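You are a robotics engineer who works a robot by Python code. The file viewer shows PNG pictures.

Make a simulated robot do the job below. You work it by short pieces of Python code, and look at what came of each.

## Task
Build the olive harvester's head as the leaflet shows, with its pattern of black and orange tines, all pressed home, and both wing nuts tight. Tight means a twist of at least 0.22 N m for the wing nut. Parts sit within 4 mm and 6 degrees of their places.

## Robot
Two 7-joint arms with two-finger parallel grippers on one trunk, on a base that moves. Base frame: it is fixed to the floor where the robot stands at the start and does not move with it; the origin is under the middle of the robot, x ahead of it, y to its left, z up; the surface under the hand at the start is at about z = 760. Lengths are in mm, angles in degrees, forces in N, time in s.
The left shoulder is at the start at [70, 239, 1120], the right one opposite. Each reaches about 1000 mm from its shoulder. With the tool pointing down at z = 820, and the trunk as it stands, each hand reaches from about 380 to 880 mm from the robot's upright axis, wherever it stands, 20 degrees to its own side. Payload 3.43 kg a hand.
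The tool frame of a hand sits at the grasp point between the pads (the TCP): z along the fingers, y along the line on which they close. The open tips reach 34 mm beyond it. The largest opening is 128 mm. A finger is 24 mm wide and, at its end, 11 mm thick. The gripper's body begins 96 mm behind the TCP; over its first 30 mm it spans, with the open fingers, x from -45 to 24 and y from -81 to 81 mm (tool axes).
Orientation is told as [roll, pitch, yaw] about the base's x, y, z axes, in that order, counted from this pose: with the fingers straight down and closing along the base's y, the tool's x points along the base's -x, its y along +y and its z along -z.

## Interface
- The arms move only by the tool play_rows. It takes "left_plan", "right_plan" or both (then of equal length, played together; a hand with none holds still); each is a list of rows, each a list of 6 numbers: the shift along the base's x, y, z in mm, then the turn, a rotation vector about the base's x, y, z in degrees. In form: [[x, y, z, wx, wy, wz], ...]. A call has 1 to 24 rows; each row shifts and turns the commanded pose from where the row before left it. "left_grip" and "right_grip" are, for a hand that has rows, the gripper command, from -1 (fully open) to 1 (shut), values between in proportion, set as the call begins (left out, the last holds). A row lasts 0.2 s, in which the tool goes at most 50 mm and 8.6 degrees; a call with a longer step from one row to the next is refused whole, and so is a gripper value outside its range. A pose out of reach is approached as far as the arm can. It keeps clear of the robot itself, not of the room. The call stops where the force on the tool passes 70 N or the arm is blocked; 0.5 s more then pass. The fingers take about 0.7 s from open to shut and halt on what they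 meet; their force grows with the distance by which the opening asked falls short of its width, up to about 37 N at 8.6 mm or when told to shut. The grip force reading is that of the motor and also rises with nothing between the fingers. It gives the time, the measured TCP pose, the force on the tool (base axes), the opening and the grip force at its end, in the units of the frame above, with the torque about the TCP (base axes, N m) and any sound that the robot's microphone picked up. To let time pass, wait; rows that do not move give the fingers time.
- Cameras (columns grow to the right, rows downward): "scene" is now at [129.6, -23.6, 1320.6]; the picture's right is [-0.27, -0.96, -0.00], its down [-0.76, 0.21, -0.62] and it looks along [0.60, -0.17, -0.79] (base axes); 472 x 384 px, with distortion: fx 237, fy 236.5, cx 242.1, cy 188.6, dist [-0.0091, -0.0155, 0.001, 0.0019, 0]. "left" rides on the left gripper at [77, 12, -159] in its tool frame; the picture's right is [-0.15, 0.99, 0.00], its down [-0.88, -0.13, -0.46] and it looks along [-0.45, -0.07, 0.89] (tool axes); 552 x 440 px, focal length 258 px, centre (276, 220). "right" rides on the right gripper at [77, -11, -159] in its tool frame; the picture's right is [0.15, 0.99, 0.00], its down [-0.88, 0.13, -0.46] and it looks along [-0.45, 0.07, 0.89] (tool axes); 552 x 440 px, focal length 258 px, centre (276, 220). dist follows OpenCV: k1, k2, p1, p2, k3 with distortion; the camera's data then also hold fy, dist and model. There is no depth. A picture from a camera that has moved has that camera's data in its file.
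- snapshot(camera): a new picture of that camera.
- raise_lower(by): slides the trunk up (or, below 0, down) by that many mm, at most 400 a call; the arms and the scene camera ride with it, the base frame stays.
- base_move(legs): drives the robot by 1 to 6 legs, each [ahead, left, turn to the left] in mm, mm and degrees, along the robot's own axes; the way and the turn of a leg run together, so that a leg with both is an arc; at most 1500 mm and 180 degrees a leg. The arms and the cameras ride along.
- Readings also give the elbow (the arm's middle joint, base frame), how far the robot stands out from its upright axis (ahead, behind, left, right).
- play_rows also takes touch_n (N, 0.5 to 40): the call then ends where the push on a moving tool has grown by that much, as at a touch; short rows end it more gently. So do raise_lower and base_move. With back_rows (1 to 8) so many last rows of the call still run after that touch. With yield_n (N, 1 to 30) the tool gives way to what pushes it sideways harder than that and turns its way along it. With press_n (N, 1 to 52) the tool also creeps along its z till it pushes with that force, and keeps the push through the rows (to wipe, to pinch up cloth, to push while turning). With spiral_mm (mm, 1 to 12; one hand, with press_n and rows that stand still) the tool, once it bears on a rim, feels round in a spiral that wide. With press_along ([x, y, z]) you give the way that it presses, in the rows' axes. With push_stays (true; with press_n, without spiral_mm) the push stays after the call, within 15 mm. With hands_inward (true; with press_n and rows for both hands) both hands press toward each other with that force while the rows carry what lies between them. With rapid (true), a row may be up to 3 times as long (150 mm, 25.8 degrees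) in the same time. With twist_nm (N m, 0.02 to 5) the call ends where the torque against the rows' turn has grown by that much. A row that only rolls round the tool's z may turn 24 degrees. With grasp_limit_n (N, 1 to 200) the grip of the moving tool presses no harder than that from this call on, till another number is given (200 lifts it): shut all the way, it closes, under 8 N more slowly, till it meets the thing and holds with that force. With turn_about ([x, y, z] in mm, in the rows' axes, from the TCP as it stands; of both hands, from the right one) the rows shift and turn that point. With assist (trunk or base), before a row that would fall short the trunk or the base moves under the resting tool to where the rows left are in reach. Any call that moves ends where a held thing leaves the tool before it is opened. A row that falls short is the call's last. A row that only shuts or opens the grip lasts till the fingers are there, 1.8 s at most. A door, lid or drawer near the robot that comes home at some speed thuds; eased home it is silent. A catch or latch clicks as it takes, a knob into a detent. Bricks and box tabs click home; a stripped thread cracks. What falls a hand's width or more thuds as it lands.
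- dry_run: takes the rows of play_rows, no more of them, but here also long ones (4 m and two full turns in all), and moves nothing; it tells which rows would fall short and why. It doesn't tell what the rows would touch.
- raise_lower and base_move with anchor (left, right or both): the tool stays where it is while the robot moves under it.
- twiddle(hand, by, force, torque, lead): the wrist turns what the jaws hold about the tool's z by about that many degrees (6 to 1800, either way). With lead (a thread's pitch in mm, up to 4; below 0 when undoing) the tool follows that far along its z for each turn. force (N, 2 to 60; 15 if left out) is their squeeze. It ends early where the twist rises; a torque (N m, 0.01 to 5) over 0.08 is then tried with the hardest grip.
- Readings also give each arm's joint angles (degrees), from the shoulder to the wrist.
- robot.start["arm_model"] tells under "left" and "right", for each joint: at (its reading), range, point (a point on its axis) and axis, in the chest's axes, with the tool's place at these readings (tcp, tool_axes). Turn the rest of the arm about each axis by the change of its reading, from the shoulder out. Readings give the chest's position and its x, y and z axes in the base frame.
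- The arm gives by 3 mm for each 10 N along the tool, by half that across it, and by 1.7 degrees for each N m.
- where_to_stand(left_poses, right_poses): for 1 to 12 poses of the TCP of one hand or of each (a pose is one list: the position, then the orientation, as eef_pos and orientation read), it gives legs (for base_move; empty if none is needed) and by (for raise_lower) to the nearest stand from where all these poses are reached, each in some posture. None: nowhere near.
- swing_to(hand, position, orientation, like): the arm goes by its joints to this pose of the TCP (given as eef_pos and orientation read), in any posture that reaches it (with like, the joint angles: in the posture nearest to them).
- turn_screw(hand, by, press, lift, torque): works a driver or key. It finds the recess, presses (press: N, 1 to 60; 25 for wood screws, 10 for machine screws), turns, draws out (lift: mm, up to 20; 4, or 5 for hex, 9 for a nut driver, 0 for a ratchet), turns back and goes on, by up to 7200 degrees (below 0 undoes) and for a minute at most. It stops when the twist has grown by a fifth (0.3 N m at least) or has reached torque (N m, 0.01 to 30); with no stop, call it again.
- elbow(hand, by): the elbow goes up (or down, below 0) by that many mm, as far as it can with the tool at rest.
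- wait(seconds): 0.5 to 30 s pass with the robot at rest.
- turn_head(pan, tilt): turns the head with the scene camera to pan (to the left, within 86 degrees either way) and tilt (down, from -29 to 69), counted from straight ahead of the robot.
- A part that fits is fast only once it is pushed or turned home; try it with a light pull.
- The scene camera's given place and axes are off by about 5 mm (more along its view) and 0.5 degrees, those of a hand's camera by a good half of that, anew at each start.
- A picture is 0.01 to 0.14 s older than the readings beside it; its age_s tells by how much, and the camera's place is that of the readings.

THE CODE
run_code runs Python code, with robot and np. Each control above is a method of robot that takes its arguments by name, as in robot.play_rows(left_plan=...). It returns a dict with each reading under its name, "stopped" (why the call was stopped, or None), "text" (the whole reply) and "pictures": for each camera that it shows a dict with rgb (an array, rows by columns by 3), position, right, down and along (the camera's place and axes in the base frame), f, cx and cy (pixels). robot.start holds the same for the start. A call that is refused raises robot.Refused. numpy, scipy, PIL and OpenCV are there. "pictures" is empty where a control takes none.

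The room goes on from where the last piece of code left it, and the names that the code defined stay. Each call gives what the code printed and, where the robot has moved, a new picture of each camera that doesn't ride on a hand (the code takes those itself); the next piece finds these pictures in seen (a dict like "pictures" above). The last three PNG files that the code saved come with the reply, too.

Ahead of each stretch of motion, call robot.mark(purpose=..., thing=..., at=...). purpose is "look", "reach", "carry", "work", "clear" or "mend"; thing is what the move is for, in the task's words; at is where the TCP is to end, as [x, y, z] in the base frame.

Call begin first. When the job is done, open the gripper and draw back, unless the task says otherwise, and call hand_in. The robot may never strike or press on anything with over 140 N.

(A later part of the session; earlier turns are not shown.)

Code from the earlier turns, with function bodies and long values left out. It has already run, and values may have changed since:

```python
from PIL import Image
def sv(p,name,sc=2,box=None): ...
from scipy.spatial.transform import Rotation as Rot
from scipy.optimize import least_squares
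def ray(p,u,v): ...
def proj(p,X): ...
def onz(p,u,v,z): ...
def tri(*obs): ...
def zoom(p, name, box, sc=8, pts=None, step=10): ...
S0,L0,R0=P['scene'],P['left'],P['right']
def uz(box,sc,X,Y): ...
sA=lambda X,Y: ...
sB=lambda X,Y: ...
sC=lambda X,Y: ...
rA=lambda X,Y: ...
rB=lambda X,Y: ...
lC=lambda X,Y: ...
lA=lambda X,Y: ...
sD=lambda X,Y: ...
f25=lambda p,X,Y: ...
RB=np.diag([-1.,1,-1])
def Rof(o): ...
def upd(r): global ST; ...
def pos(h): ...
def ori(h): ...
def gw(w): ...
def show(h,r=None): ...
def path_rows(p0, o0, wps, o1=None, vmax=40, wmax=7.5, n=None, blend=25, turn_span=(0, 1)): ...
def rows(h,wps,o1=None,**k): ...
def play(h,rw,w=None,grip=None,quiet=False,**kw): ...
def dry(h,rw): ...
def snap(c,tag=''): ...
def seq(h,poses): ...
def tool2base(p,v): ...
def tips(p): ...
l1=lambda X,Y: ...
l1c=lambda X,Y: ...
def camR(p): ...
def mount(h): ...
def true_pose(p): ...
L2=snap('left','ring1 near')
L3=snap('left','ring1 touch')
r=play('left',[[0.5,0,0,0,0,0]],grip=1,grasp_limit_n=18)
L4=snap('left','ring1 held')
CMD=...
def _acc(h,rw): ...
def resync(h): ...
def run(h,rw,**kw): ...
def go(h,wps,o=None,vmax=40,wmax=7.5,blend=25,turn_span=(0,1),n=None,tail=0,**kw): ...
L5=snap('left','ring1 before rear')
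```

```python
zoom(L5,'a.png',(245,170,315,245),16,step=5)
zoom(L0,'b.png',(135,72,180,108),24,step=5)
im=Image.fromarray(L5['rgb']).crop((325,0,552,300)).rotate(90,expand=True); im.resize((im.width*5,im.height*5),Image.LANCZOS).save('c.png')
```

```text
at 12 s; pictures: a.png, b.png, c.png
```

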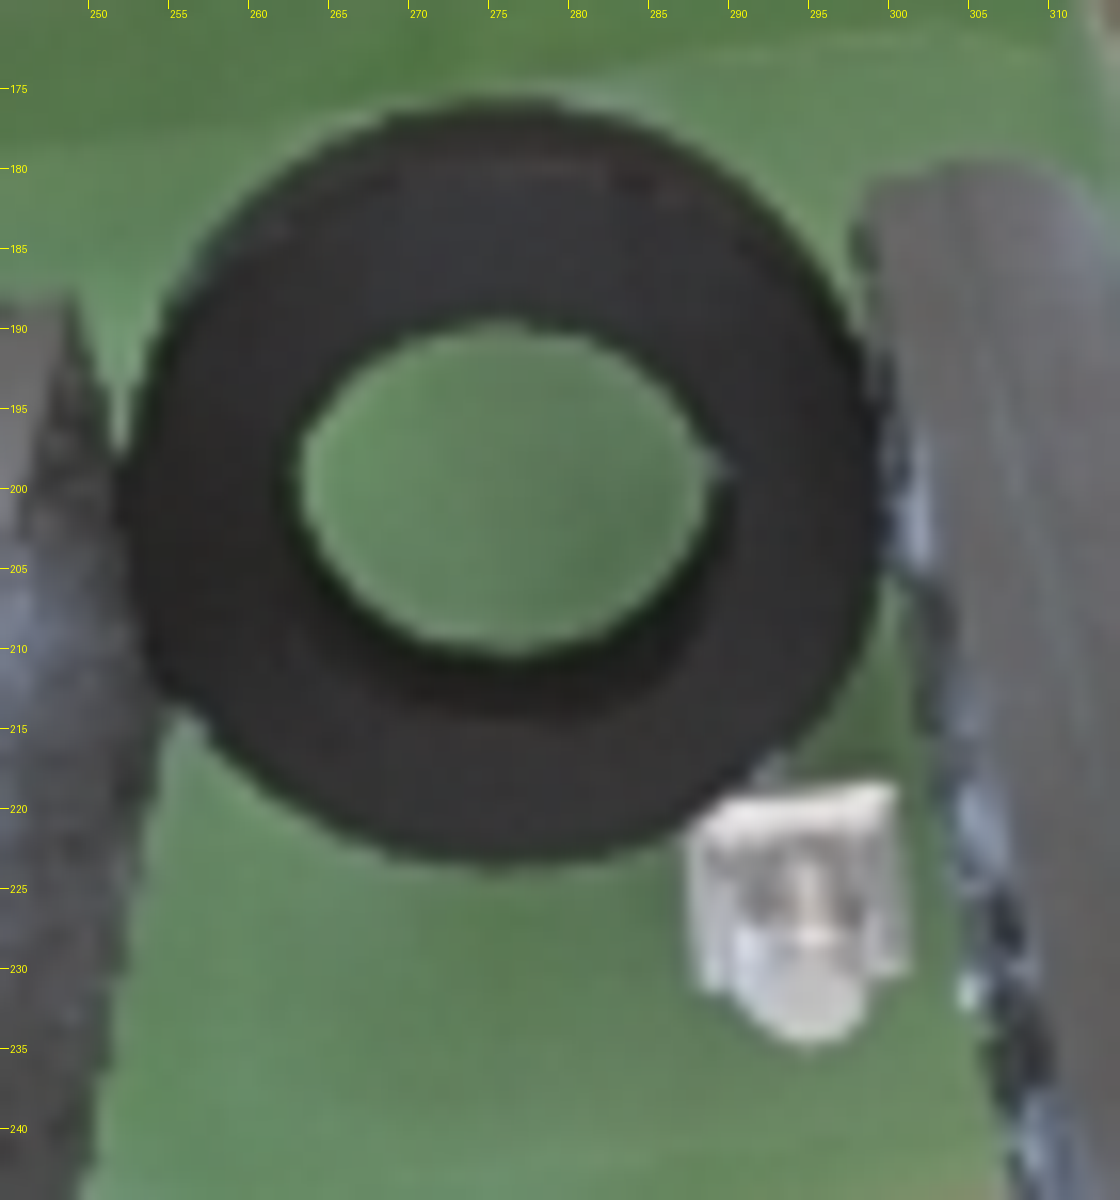

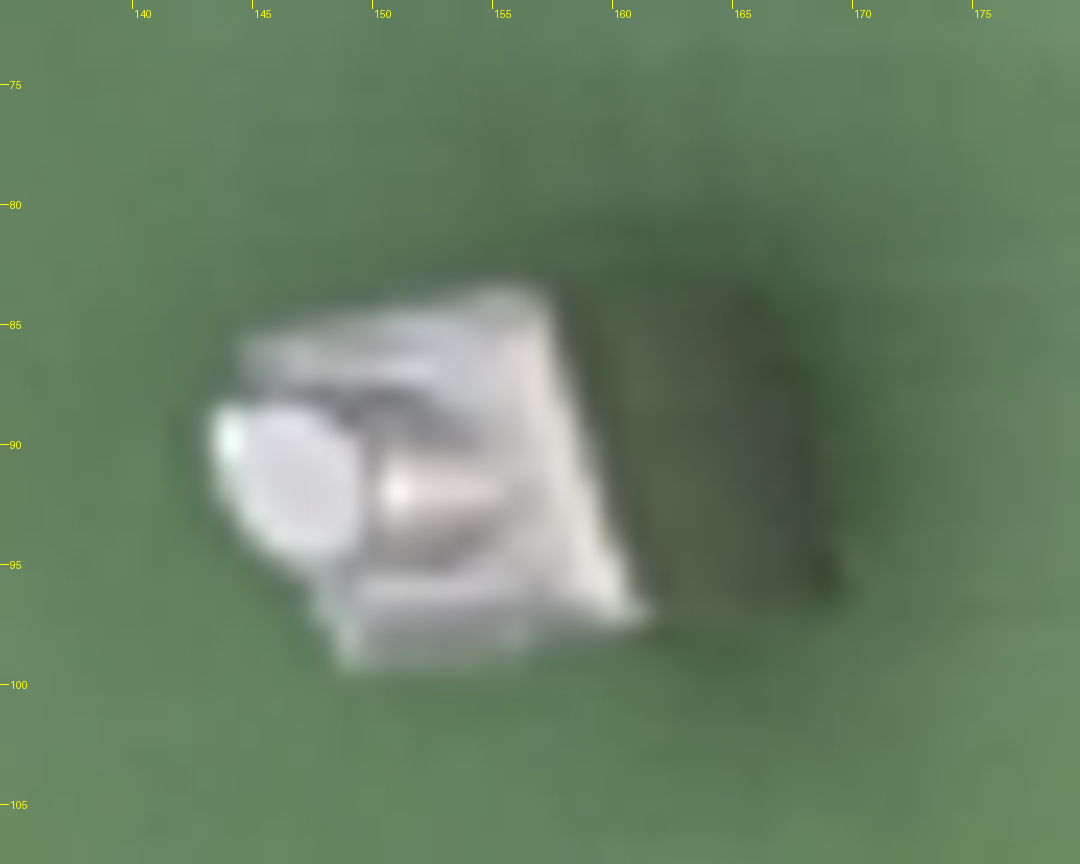

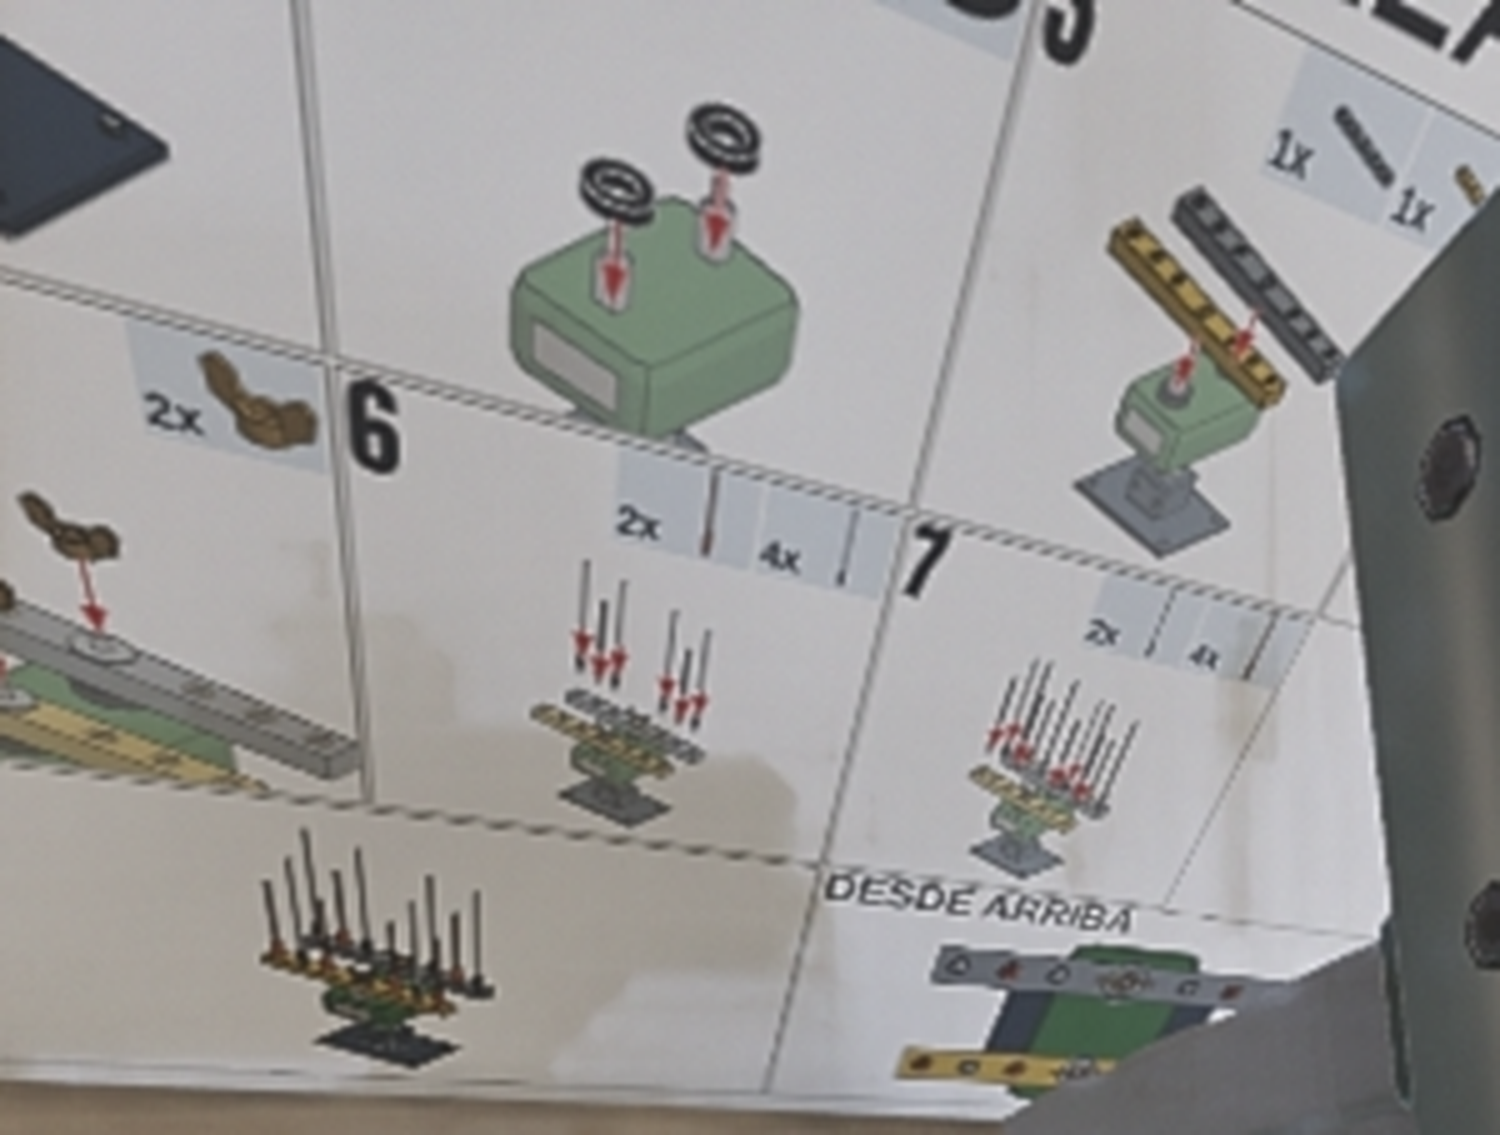

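```python
a5=lambda X,Y:(L5,*uz((245,170),16,X,Y)); a0=lambda X,Y:(L0,*uz((135,72),24,X,Y))
print('sq',tri(a5(797,888),a0(442,479)),'stud',tri(a5(803,985),a0(288,482)))
for c5,c0 in [((683,803),(545,285)),((893,785),(650,615)),((912,972),(340,670)),((701,993),(235,345))]:
    print(tri(a5(*c5),a0(*c0)))
print('sq bottom', tri(rB(590,835),a0(690,440)))
print('plate screws',tri(f25(L5,563,356),lC(1110,91)),tri(f25(L5,710,337),lC(1169,425)))
def tool_cam(h):
    t,Rm,_,_=mount(h); return dict(position=t,right=Rm[:,0],down=Rm[:,1],along=Rm[:,2],f=257.5,cx=276.,cy=220.)
TC=tool_cam('left'); print(mount('left'))
for z in (24,25,26,27):
    c=onz(TC,*uz((245,170),16,502,518),z); print(z,c,np.linalg.norm(onz(TC,*uz((245,170),16,120,510),z)-onz(TC,*uz((245,170),16,885,510),z)),np.linalg.norm(onz(TC,*uz((245,170),16,287,518),z)-onz(TC,*uz((245,170),16,722,518),z)))
print([ (z,onz(TC,*uz((245,170),16,505,655),z)) for z in (31,33,35)], onz(TC,*uz((245,170),16,505,718),25.5),onz(TC,*uz((245,170),16,505,322),25.5))
```

```text
sq (array([ 572.9, -140.6,  954.7]), [0.8, 0.8]) stud (array([ 572.4, -146. ,  957.3]), [0.6, 0.6])
(array([ 566.9, -132.1,  958.3]), [0.7, 0.7])
(array([ 579.3, -131.7,  959.8]), [1.0, 1.0])
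(array([ 579.3, -149. ,  952. ]), [0.8, 0.8])
(array([ 566.3, -149.2,  951. ]), [0.9, 0.9])
sq bottom (array([ 571.5, -147. ,  908.8]), [0.2, 0.2])
plate screws (array([523.1, -56. , 949.5]), [0.1, 0.1]) (array([574.4, -77.4, 815.6]), [1.1, 1.1])
(array([  77.05,   11.32, -158.45]), array([[-0.15, -0.88, -0.45],
       [ 0.99, -0.13, -0.07],
       [-0.  , -0.46,  0.89]]), array([0.7 , 0.96, 0.69]), 6)
24 [ 0.18 -0.19 24.  ] 36.69737277606184 20.887152172267683
25 [-0.24 -0.26 25.  ] 36.89851230812543 21.00163535447553
26 [-0.66 -0.32 26.  ] 37.09965184018904 21.116118536683373
27 [-1.09 -0.38 27.  ] 37.30079137225263 21.230601718891226
[(31, array([-10.24,  -1.59,  31.  ])), (33, array([-11.16,  -1.73,  33.  ])), (35, array([-12.09,  -1.87,  35.  ]))] [-11.12  -1.72  25.5 ] [ 9.47  1.33 25.5 ]
at 12 s; pictures: none, as the robot has not moved
```

```python
OBS=[]
def ob(name,o,s=0.4): OBS.append((name,o[0],o[1],o[2],s))
ob('studF',sC(534,332),.6);ob('studF',rB(1016,562),.6)
ob('studR',rB(728,942),.8);ob('studR',a0(288,482));ob('studR',a5(803,985))
ob('sqF',sC(531,381),.6);ob('sqF',rB(942,520),.7)
ob('sqR',rB(686,903),.7);ob('sqR',a0(442,479));ob('sqR',a5(797,888))
ob('pRL',sC(213,595));ob('pRL',lC(1169,425));ob('pRL',f25(L5,710,337),.6)
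ob('pFL',sC(279,843));ob('pFL',lC(1110,91));ob('pFL',f25(L5,563,356),.6)
ob('pFR',sC(730,748));ob('pFR',rB(161,163))
ob('rackS',sB(196,740));ob('rackS',lC(232,283));ob('rackS',rA(1079,709));ob('rackS',f25(L5,654,720),.6)
for i,(s,r) in enumerate(zip([(333,1054),(429,1030),(524,1008),(656,977),(785,944),(871,923),(956,903)],[(1241,298),(1126,278),(1008,256),(840,227),(668,194),(546,173),(423,151)])):
    ob('g%d'%i,sB(*s),.3);ob('g%d'%i,rA(*r),.3)
for i,(s,r) in enumerate(zip([(408,199),(561,176),(706,151),(851,129)],[(1180,1140),(953,1110),(722,1079),(487,1046)])):
    ob('bt%d'%i,sB(*s),.5);ob('bt%d'%i,rA(*r),.5)
for i,s,r in zip([2,4,5],[(733,434),(1007,385),(1135,366)],[(758,715),(319,647),(90,606)]):
    ob('ot%d'%i,sB(*s),.5);ob('ot%d'%i,rA(*r),.5)
for i,(l,s) in enumerate(zip([(259,154),(262,319),(264,473),(268,676),(272,859),(274,977)],[(267,811),(256,702),(246,598),(234,462),(221,332),(213,251)])):
    ob('y%d'%i,lA(*l),.3);ob('y%d'%i,sD(*s),.3)
for i,s in enumerate([(259,482),(501,431),(755,378),(1129,301)]): ob('y%d'%i,l1c(*s),.3)
l2=lambda X,Y:(L2,*uz((205,140),8,X,Y)); l3=lambda X,Y:(L3,*uz((205,140),6,X,Y))
for n,a,b in [('ring1',(219,410),(589.5,416)),('ring2',(402,370),(633,758)),('w1',(580,324),(670,1068)),('w2',(749,262),(749,1302)),('trayS1',(156,339),(791,191))]:
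    ob(n,sA(*a));ob(n,l1(*b))
ob('ring1',l2(543,441));ob('ring2',l2(605,865));ob('trayS1',l2(804,154));ob('ring1',l3(439,366));ob('ring2',l3(487,694));ob('trayS1',l3(650,139))
ob('trayS2',sA(1086,136));ob('trayS2',f25(L5,434,75),.6)
DELTA={'left':np.zeros(6),'right':np.zeros(6),'scene':np.zeros(6)}
def corrected(p,d,e=None):
    R=Rot.from_matrix(camR(p)).as_matrix(); t=np.array(p['position'],float)+R@d[:3]
    R=R@Rot.from_rotvec(d[3:],degrees=True).as_matrix()
    if e is not None: t=t+e[:3]; R=Rot.from_rotvec(e[3:],degrees=True).as_matrix()@R
    q=dict(p); q.update(position=t,right=R[:,0],down=R[:,1],along=R[:,2]); return q
PT={}; EPS={}; EXTRA=[]; TOOLOBS=[]
def ba(verbose=True):
    names=sorted({o[0] for o in OBS if sum(x[0]==o[0] for x in OBS)>1 or o[0] in PT})
    obs=[o for o in OBS if o[0] in names]
    ims=[]
    for o in obs:
        if not any(o[1] is q for q in ims): ims.append(o[1])
    cams=['left','right','scene']; ni=len(ims); ix={n:i for i,n in enumerate(names)}
    X0=[PT[n] if n in PT else tri(*[o[1:4] for o in obs if o[0]==n])[0] for n in names]
    x0=np.r_[np.concatenate([DELTA[c] for c in cams]),np.concatenate([EPS.get(id(p),np.zeros(6)) for p in ims]),np.ravel(X0)]
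    grp=[(np.array([ix[o[0]] for o in obs if o[1] is p]),np.array([o[2:4] for o in obs if o[1] is p]),np.array([o[4] for o in obs if o[1] is p])) for p in ims]
    TCs={h:tool_cam(h) for h in('left','right')}
    def f(x,rep=False):
        D=x[:18].reshape(3,6);E=x[18:18+6*ni].reshape(ni,6);X=x[18+6*ni:].reshape(-1,3);r=[]
        for p,e,(ii,uv,s) in zip(ims,E,grp):
            q=corrected(p,D[cams.index(p['cam'])],e); rr=(np.atleast_2d(proj(q,X[ii]))-uv); r.append((rr/s[:,None]).ravel())
            if rep:
                for k,v,s_ in zip(ii,rr,s):
                    if np.abs(v).max()>2.2*s_: print('  resid',p['tag'],p['cam'],names[k],v)
        r.append((D/np.array([[2,2,2,.25,.25,.25]]*2+[[4,4,6,.5,.5,.5]])).ravel()); r.append((E/[.6,.6,.6,.1,.1,.1]).ravel())
        for h,Xt,uv,s in TOOLOBS: r.append((proj(corrected(TCs[h],D[cams.index(h)]),Xt)-uv)/s)
        G=lambda n:X[ix[n]]
        for fn in EXTRA: r.append(np.atleast_1d(fn(G)))
        return np.concatenate(r)
    s=least_squares(f,x0,loss='soft_l1',f_scale=2); x=s.x; f(x,verbose)
    for i,c in enumerate(cams): DELTA[c]=x[6*i:6*i+6]
    for i,p in enumerate(ims): EPS[id(p)]=x[18+6*i:24+6*i]
    C=np.sqrt(np.diag(np.linalg.inv(s.jac.T@s.jac)))
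    global SIG; SIG={}
    for n in names: PT[n]=x[18+6*ni+3*ix[n]:][:3]; SIG[n]=C[18+6*ni+3*ix[n]:][:3]
    if verbose: print('rms',np.sqrt(np.mean(s.fun**2)),DELTA,'sig',C[:18])
def cp(p): return corrected(p,DELTA[p['cam']],EPS.get(id(p)))
def ctool(h): return corrected(tool_cam(h),DELTA[h])
def pp(*ns):
    for n in ns or PT: print(n,PT[n].round(1),SIG[n].round(1))
# shafts are upright and level with each other; bars lie flat
EXTRA.append(lambda G:np.r_[(G('studF')-G('sqF'))[:2]/.2,(G('studR')-G('sqR'))[:2]/.2,(G('studF')[2]-G('studR')[2])/.2,(G('sqF')[2]-G('sqR')[2])/.2,(G('pRL')[2]-G('pFL')[2])/.2,(G('pRL')[2]-G('pFR')[2])/.2])
EXTRA.append(lambda G:np.array([(G('g%d'%i)[2]-G('y0')[2])/.2 for i in range(7)]+[(G('y%d'%i)[2]-G('y0')[2])/.2 for i in range(1,6)]))
ba(); pp()
```

```text
rms 0.3062069973032573 {'left': array([ 0.57, -0.5 ,  0.11,  0.05, -0.27, -0.04]), 'right': array([-0.42,  0.79, -0.19, -0.19, -0.1 ,  0.16]), 'scene': array([-0.28, -0.12,  2.87, -0.38,  0.2 , -0.18])} sig [0.96 1.08 1.53 0.13 0.13 0.11 1.68 1.57 1.7  0.19 0.19 0.17 2.14 2.43 1.68 0.23 0.18 0.14]
bt0 [ 521.6 -382.6  991.8] [1.5 1.5 1.9]
bt1 [ 520.8 -432.8  991.8] [1.6 1.6 2. ]
bt2 [ 520.3 -482.7  991.9] [1.7 1.6 2.1]
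bt3 [ 518.5 -532.5  993. ] [1.9 1.8 2.2]
g0 [ 364.3 -344.8  779.9] [1.5 1.5 1.9]
g1 [ 363.9 -379.7  780. ] [1.5 1.6 1.9]
g2 [ 363.1 -415.   779.9] [1.6 1.6 1.9]
g3 [ 362.4 -464.8  779.9] [1.7 1.7 1.9]
g4 [ 361.2 -515.   780. ] [1.7 1.9 1.9]
g5 [ 360.8 -549.9  780. ] [1.8 2.  1.9]
g6 [ 360.2 -584.8  779.9] [1.9 2.1 1.9]
ot2 [ 460.2 -481.7  931.7] [1.6 1.7 2.2]
ot4 [ 458.2 -581.3  932.1] [1.8 2.  2.4]
ot5 [ 456.7 -632.1  930.4] [2.  2.3 2.6]
pFL [483.  -81.9 771. ] [1.1 1.  2.2]
pFR [ 480.1 -212.3  771. ] [1.4 1.5 2.2]
pRL [572.6 -83.8 771. ] [1.  1.  2.2]
rackS [ 492.1 -359.2  785.4] [1.3 1.6 2.2]
ring1 [425.7 318.5 774.4] [0.9 1.  2.1]
ring2 [424.7 266.4 775.2] [0.9 1.1 1.9]
sqF [ 481.4 -146.7  936.6] [1.2 1.3 2. ]
sqR [ 571.6 -149.1  936.7] [0.9 1.2 2. ]
studF [ 481.4 -146.7  950.8] [1.2 1.3 1.9]
studR [ 571.6 -149.1  950.7] [0.9 1.2 1.9]
trayS1 [456.1 343.3 770.8] [0.9 0.9 2.2]
trayS2 [450.9  63.2 771.1] [1.1 1.1 2.5]
w1 [423.5 213.8 778.9] [1.  1.1 2. ]
w2 [430.7 165.  778.8] [1.  1.2 2. ]
y0 [598.  209.6 779.9] [0.9 0.9 1.9]
y1 [632.5 213.6 779.9] [0.9 0.9 1.9]
y2 [667.5 217.6 779.9] [0.9 0.9 1.9]
y3 [717.4 223.2 779.9] [1.  0.9 1.9]
y4 [766.9 228.9 780. ] [1.1 1.1 1.9]
y5 [801.3 232.9 779.9] [1.2 1.1 1.9]
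at 12 s; pictures: none, as the robot has not moved
```

```python
uvr=uz((245,170),16,502,518)
c=onz(ctool('left'),*uvr,30); print('ring in hand',c)
TOOLOBS.append(('left',np.array([c[0],0,30]),np.array(uvr),np.array([.3,3])))
ba(False); c=onz(ctool('left'),*uvr,30); print(c,DELTA); pp('sqR','sqF')
def tcp_for(target,c,o): return np.array(target)-Rof(o)@np.array(c)
tg=tcp_for([*PT['sqR'][:2],964],c,[0,0,-90]); print(tg)
go('left',[[tg[0]-1,tg[1]+8,1008],tg],[0,0,-90],vmax=20)
L6=snap('left','ring1 over rear')
zoom(L6,'a.png',(235,150,315,235),14,step=5,pts=proj(cp(L6),[PT['sqR'],PT['studR']]))
sv(L6,'b.png',2)
```

```text
ring in hand [-1.56 -0.86 30.  ]
[-1.74 -0.1  30.  ] {'left': array([ 1.4 , -0.51,  0.23,  0.03, -0.28, -0.06]), 'right': array([-0.31,  1.11, -0.09, -0.23, -0.09,  0.15]), 'scene': array([-0.69, -0.5 ,  3.43, -0.37,  0.21, -0.18])}
sqR [ 572.2 -148.7  936.9] [0.7 1.1 1.9]
sqF [ 481.9 -146.5  936.9] [1.1 1.3 1.9]
[ 572.29 -146.97  994.  ]
left t 14.6 pos [571.0, -146.7, 993.2] ori [0.2, -0.2, -90.0] F [-0.1, 0.4, 0.5] T [-0.02, -0.03, 0.0] w 37.1 g 18.0 q [98.4, -3.1, -83.6, 78.5, 96.8, -97.1, -7.5] stop None
at 15 s; pictures: scene, a.png, b.png
```

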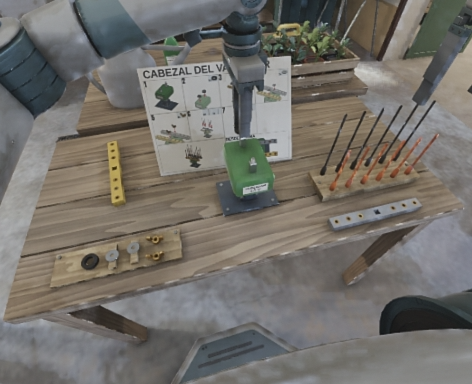

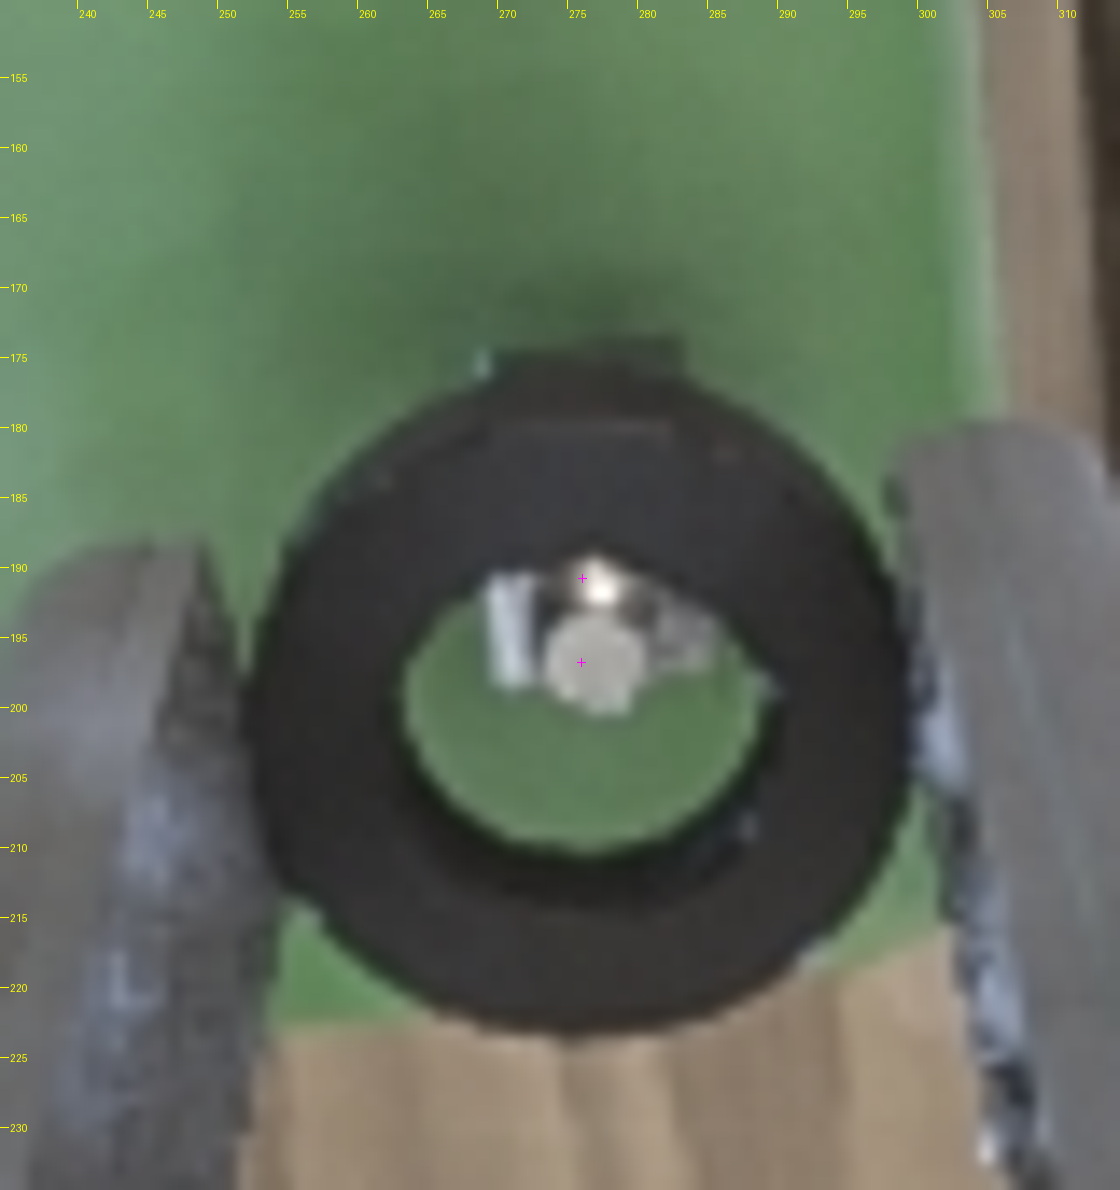

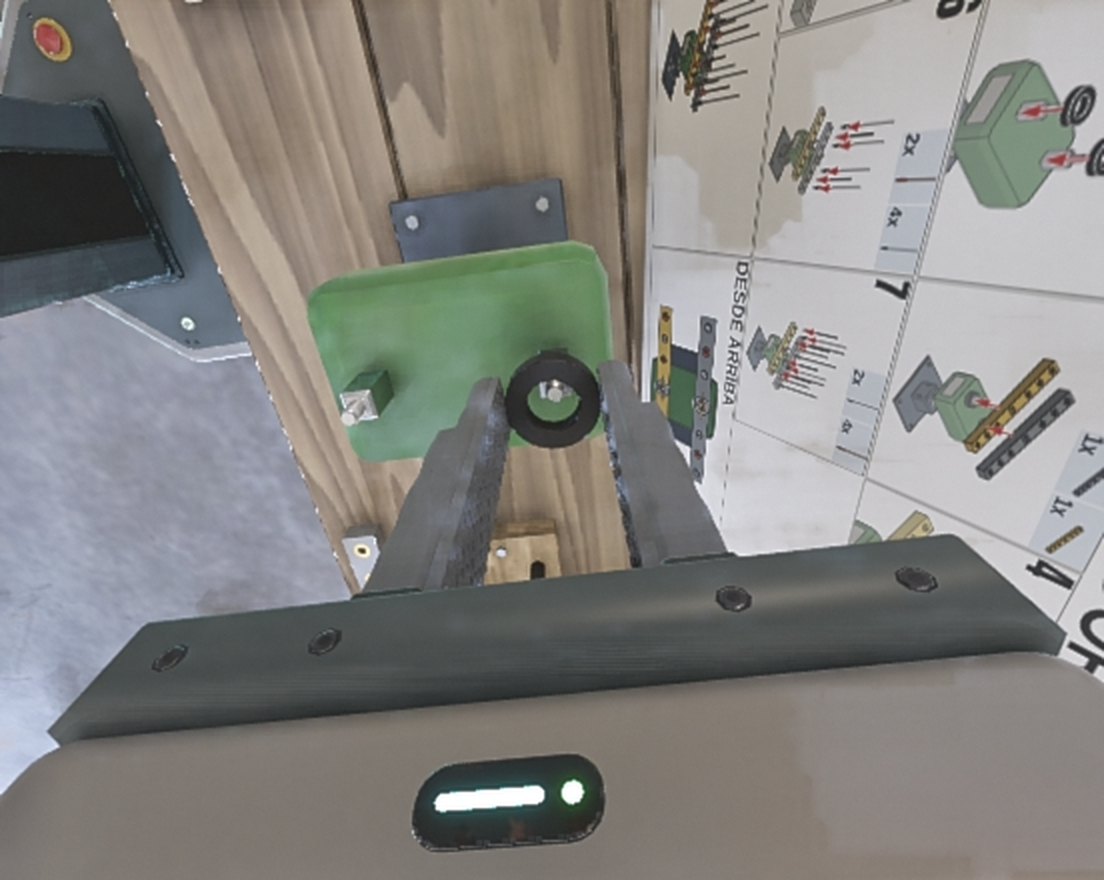

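```python
zoom(L6,'a.png',(160,175,205,220),22,step=5,pts=proj(cp(L6),[PT['sqF'],PT['studF']]))
zoom(L6,'b.png',(160,85,290,130),9,pts=proj(cp(L6),[PT['pFL'],PT['pRL']]))
zoom(L6,'c.png',(165,255,280,295),10,pts=proj(cp(L6),[PT['g0'],PT['rackS']]))
```

```text
at 15 s; pictures: a.png, b.png, c.png
```

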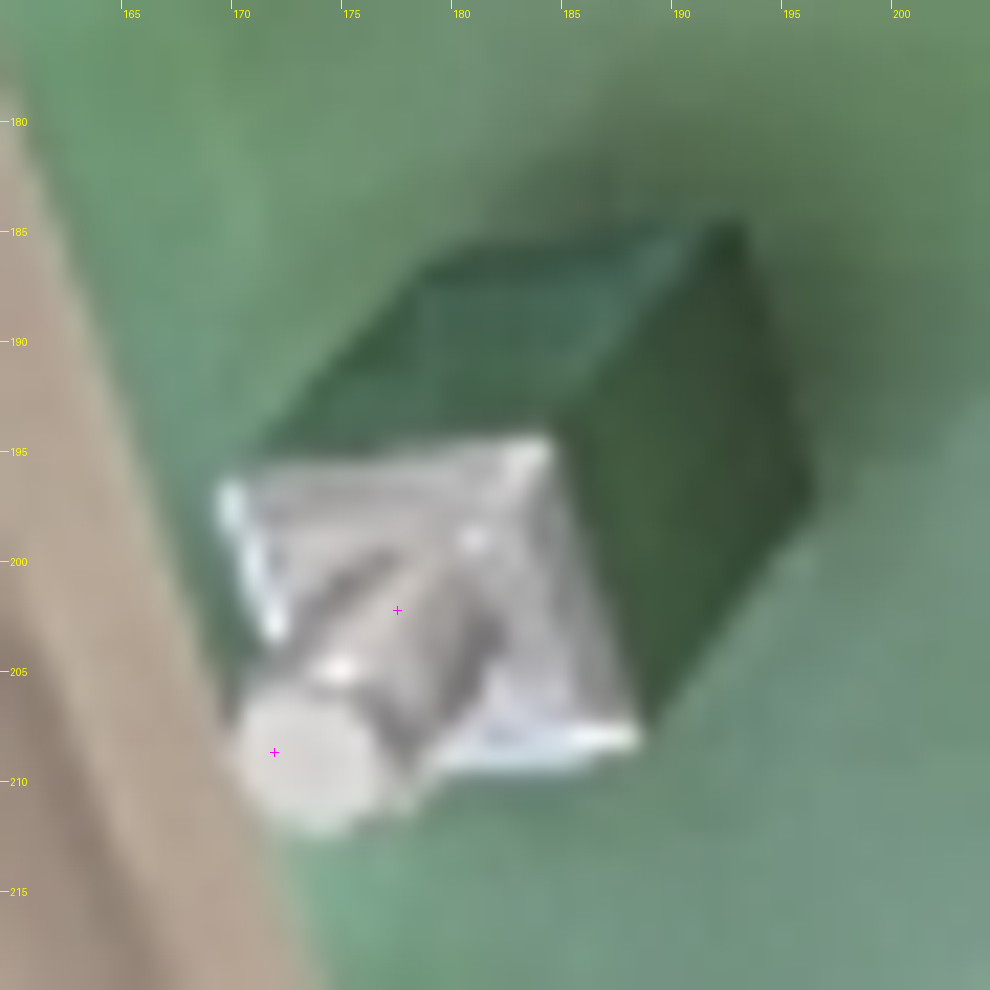

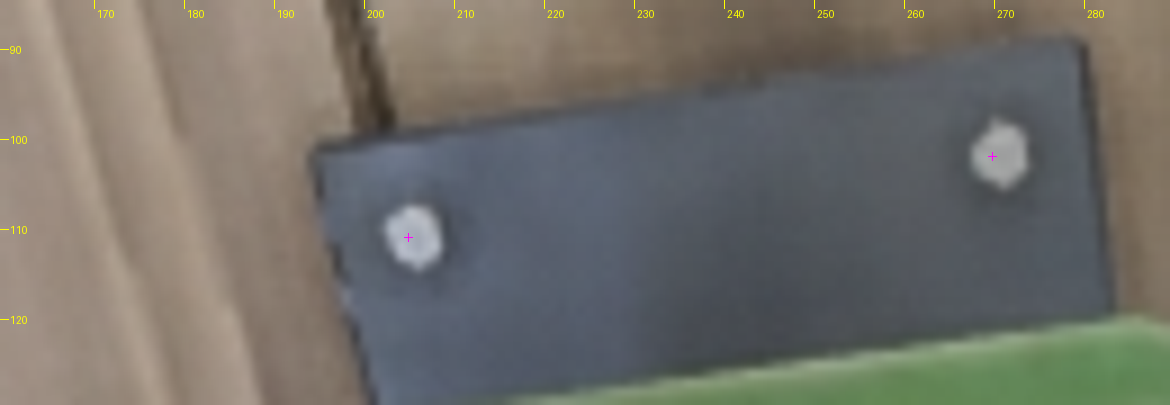

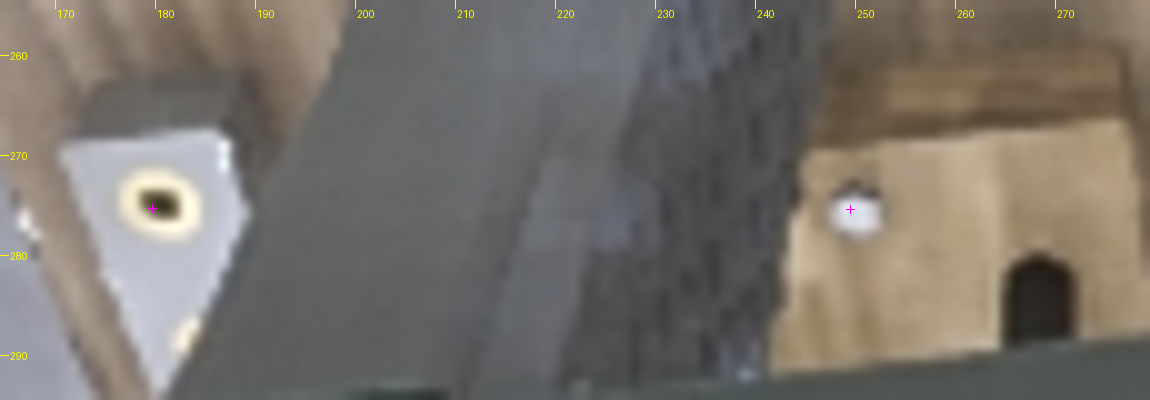

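```python
Z=lambda p,box,sc:(lambda X,Y:(p,*uz(box,sc,X,Y)))
z=Z(L6,(160,175),22); ob('sqF',z(430,614),.3); ob('studF',z(312,765),.3)
z=Z(L6,(160,85),9); ob('pFL',z(414,236),.3); ob('pRL',z(1000,155),.3)
z=Z(L6,(165,255),10); ob('g0',z(160,205),.3); ob('rackS',z(856,213),.4)
z=Z(L6,(235,150),14); ob('studR',z(597,662),.3)
ba(); pp('sqR','sqF','studR','ring2','g3')
z=Z(cp(L6),(160,175),22)
cs=np.array([onz(*z(*q),PT['sqF'][2]) for q in[(218,480),(550,437),(640,748)]]); print(cs,np.diff(cs,axis=0),'bottom',[onz(*z(742,217),zz) for zz in(905,908,911)])
def hand_pose(p):
    # pose of the tool at that picture, by the adjusted camera
    q=cp(p); t=ctool(p['cam']); R=camR(q)@camR(t).T
    return q['position']-R@t['position'],R
def held(p,c): t,R=hand_pose(p); return t+R@np.array(c)
c=onz(ctool('left'),*uvr,30); print(c,'ring now',held(L6,c+[0,0,8]),hand_pose(L6)[0],CMD['left'])
```

```text
rms 0.3182707975396241 {'left': array([ 1.29, -0.27,  0.19,  0.02, -0.29, -0.1 ]), 'right': array([-0.52,  1.34,  0.26, -0.23, -0.12,  0.14]), 'scene': array([ 0.27, -0.72,  3.6 , -0.37,  0.16, -0.2 ])} sig [0.46 0.94 1.44 0.1  0.11 0.1  1.64 1.51 1.61 0.17 0.18 0.15 1.87 2.36 1.5  0.23 0.17 0.13]
sqR [ 572.4 -149.2  936.7] [0.5 0.9 1.7]
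sqF [ 482.3 -147.4  936.7] [0.7 0.9 1.7]
studR [ 572.4 -149.2  950.9] [0.5 0.8 1.7]
ring2 [425.3 265.9 775.3] [0.5 1.  1.8]
g3 [ 363.5 -465.   779.9] [1.3 1.5 1.8]
[[ 475.6  -140.31  936.67]
 [ 489.65 -140.47  936.67]
 [ 489.09 -154.5   936.67]] [[ 14.05  -0.16   0.  ]
 [ -0.55 -14.03   0.  ]] bottom [array([ 487.9 , -141.96,  905.  ]), array([ 489.06, -141.06,  908.  ]), array([ 490.22, -140.17,  911.  ])]
[-1.96 -0.13 30.  ] ring now [ 571.6  -147.84  956.54] [ 571.6  -145.72  994.54] [array([ 572.29, -146.97,  994.  ]), array([  0.,   0., -90.])]
at 15 s; pictures: none, as the robot has not moved
```

```python
d=PT['sqR'][:2]-held(L6,c+[0,0,8])[:2]; print(d)
r=run('left',[[d[0],d[1],-4,0,0,0]]+[[0,0,-4,0,0,0]]*12,touch_n=3)
L7=snap('left','ring1 down')
zoom(L7,'a.png',(235,160,315,245),12,step=5,pts=proj(cp(L7),[PT['sqR'],PT['studR']]))
```

```text
[ 0.83 -1.35]
left t 18.0 pos [573.1, -148.8, 946.3] ori [0.1, -0.2, -90.0] F [-0.2, -0.7, 0.6] T [0.02, 0.02, -0.01] w 37.1 g 17.5 q [94.4, -3.0, -85.6, 79.6, 93.4, -94.5, -7.0] stop stopped in row 13 (left hand): the force on the tool changed by as much as was asked; the commanded pose now lies on the row's line, as far along as the tool got
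   >> ["stopped in row 13 (left hand): the force on the tool changed by as much as was asked; the commanded pose now lies on the row's line, as far along as the tool got"]
at 18 s; pictures: scene, a.png
```

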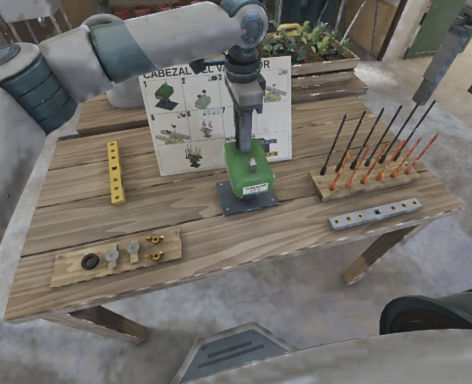

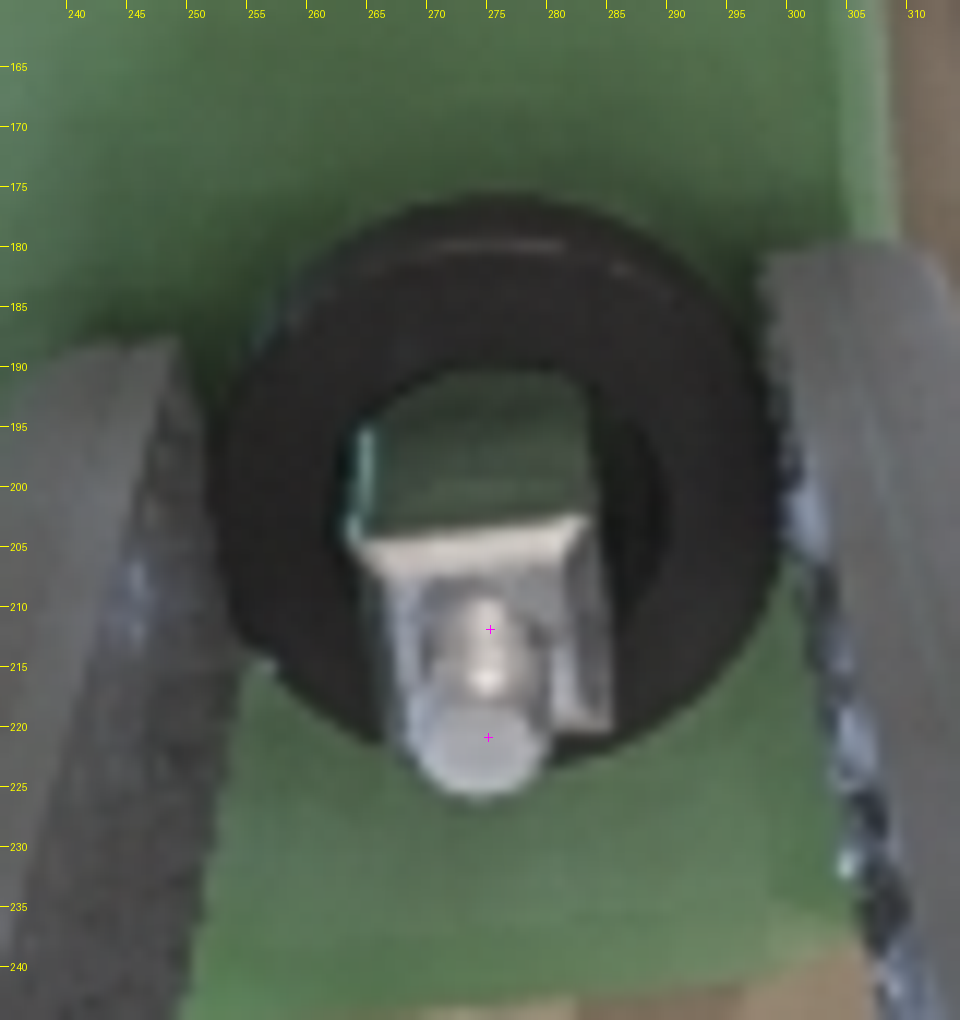

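```python
z=Z(L7,(235,160),12); ob('studR',z(481,745),.3); ob('sqR',z(480,635),.4)
def run(h,rw,**kw):
    r=play(h,rw,**kw)
    if any(k in kw for k in('press_n','yield_n')): resync(h)
    elif r['stopped']:
        # the command lies on the rows' line, as far as the tool got
        p0,o0=CMD[h]; Q=np.r_[[p0],p0+np.cumsum(np.array(rw)[:,:3],0)]; best=None
        for i in range(len(rw)):
            v=Q[i+1]-Q[i]; t=np.clip((pos(h)-Q[i])@v/max(v@v,1e-9),0,1); dd=np.linalg.norm(Q[i]+t*v-pos(h))
            if best is None or dd<best[0]: best=(dd,i,t)
        _,i,t=best; _acc(h,rw[:i]+[list(np.array(rw[i])*t)])
        if best[0]>3: resync(h)
    else: _acc(h,rw)
    ex=[l for l in r['text'].split('\n') if not l.startswith(('clock','left_','right_','trunk travel','robot x','stands out','chest ','head pan','left joints','right joints'))]
    if ex: print('   >>',ex)
    return r
CMD['left']=[np.array([573.1,-148.3,946.3]),np.array([0,0,-90.])]
robot.mark(purpose='clear',thing='rubber ring',at=[573,-148,960])
run('left',[[0]*6],w=54)
robot.mark(purpose='reach',thing='second rubber ring',at=[425.3,266,804])
go('left',[[573,-148,990],[520,30,990],[425.5,266,880],[425.5,266,822]],blend=50)
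L8=snap('left','ring2 near')
zoom(L8,'a.png',(215,130,345,295),8,pts=proj(cp(L8),[PT['ring2'],PT['w1'],PT['w2']]))
```

```text
left t 18.5 pos [571.6, -148.9, 945.8] ori [0.0, -0.1, -90.0] F [0.4, -0.4, -0.5] T [0.02, 0.0, -0.03] w 54.2 g 0.2 q [94.4, -3.1, -85.6, 79.6, 93.4, -94.5, -6.9] stop None
left t 22.7 pos [426.7, 268.2, 822.2] ori [0.0, -0.2, -90.0] F [0.1, -0.3, 0.3] T [-0.02, 0.0, 0.0] w 54.2 g 0.0 q [79.4, 59.1, -88.9, 135.8, 80.3, -88.1, -13.1] stop None
at 23 s; pictures: scene, a.png
```

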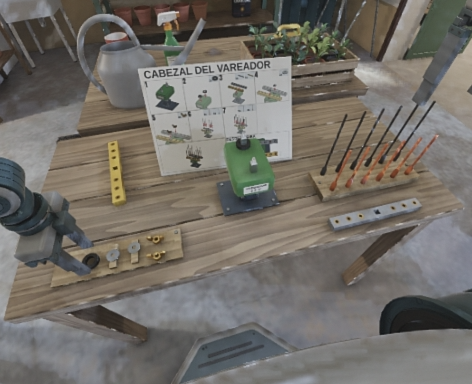

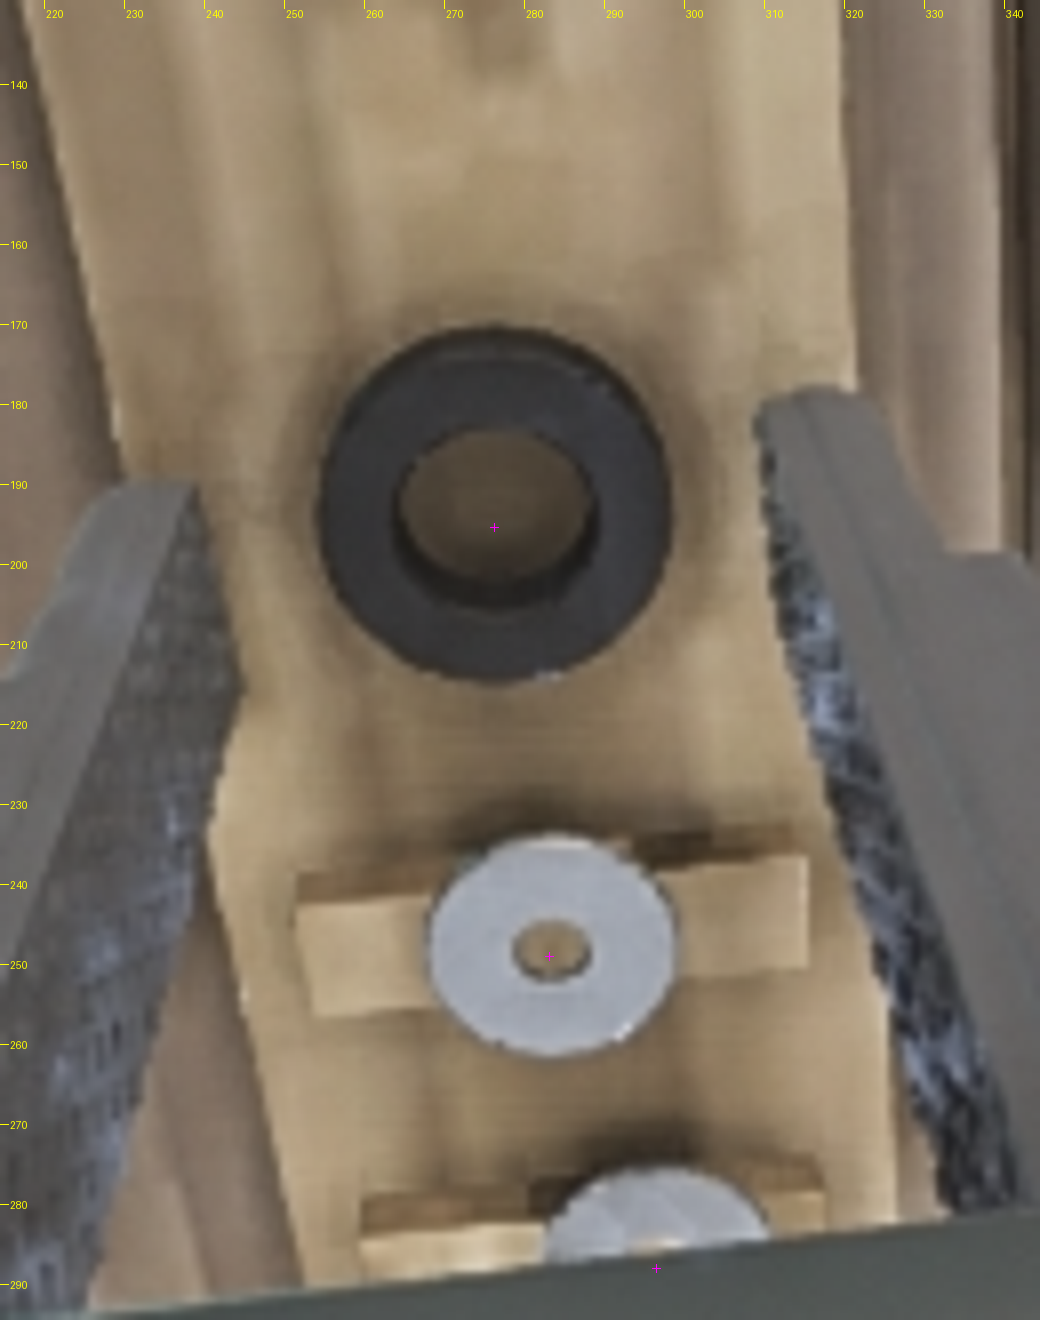

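```python
z=Z(L8,(215,130),8); ob('ring2',z(495,520),.3); ob('w1',z(552,950),.3)
go('left',[425.5,266,804],vmax=12)
run('left',[[0]*6],grip=1)
robot.mark(purpose='carry',thing='second rubber ring',at=[482.3,-147.4,946])
go('left',[[425.5,266,880],[465,20,1015],[482.3,-135,1012],[482.3,-147,994]],blend=60)
L9=snap('left','ring2 over front')
zoom(L9,'a.png',(235,160,315,235),14,step=5,pts=proj(cp(L9),[PT['sqF'],PT['studF']]))
zoom(L9,'b.png',(225,60,400,215),7,pts=proj(cp(L9),[PT['sqR'],PT['studR'],PT['pFL'],PT['pRL']]))
```

```text
left t 23.8 pos [424.9, 267.3, 803.6] ori [0.0, -0.2, -90.0] F [-1.0, -0.7, 0.3] T [-0.04, 0.02, -0.01] w 54.2 g 0.0 q [77.3, 58.7, -89.9, 135.3, 77.5, -86.9, -13.0] stop None
left t 25.1 pos [424.9, 267.5, 803.8] ori [-0.1, -0.2, -90.0] F [0.3, 0.5, -0.9] T [-0.01, 0.01, -0.02] w 36.9 g 17.7 q [77.3, 58.7, -89.9, 135.2, 77.7, -86.9, -13.2] stop None
left t 29.3 pos [478.9, -148.6, 992.9] ori [-0.1, -0.2, -90.1] F [0.6, 0.0, 0.6] T [0.04, -0.03, 0.01] w 36.9 g 17.7 q [98.5, -2.3, -82.3, 94.9, 99.1, -96.3, 8.3] stop None
at 29 s; pictures: scene, a.png, b.png
```

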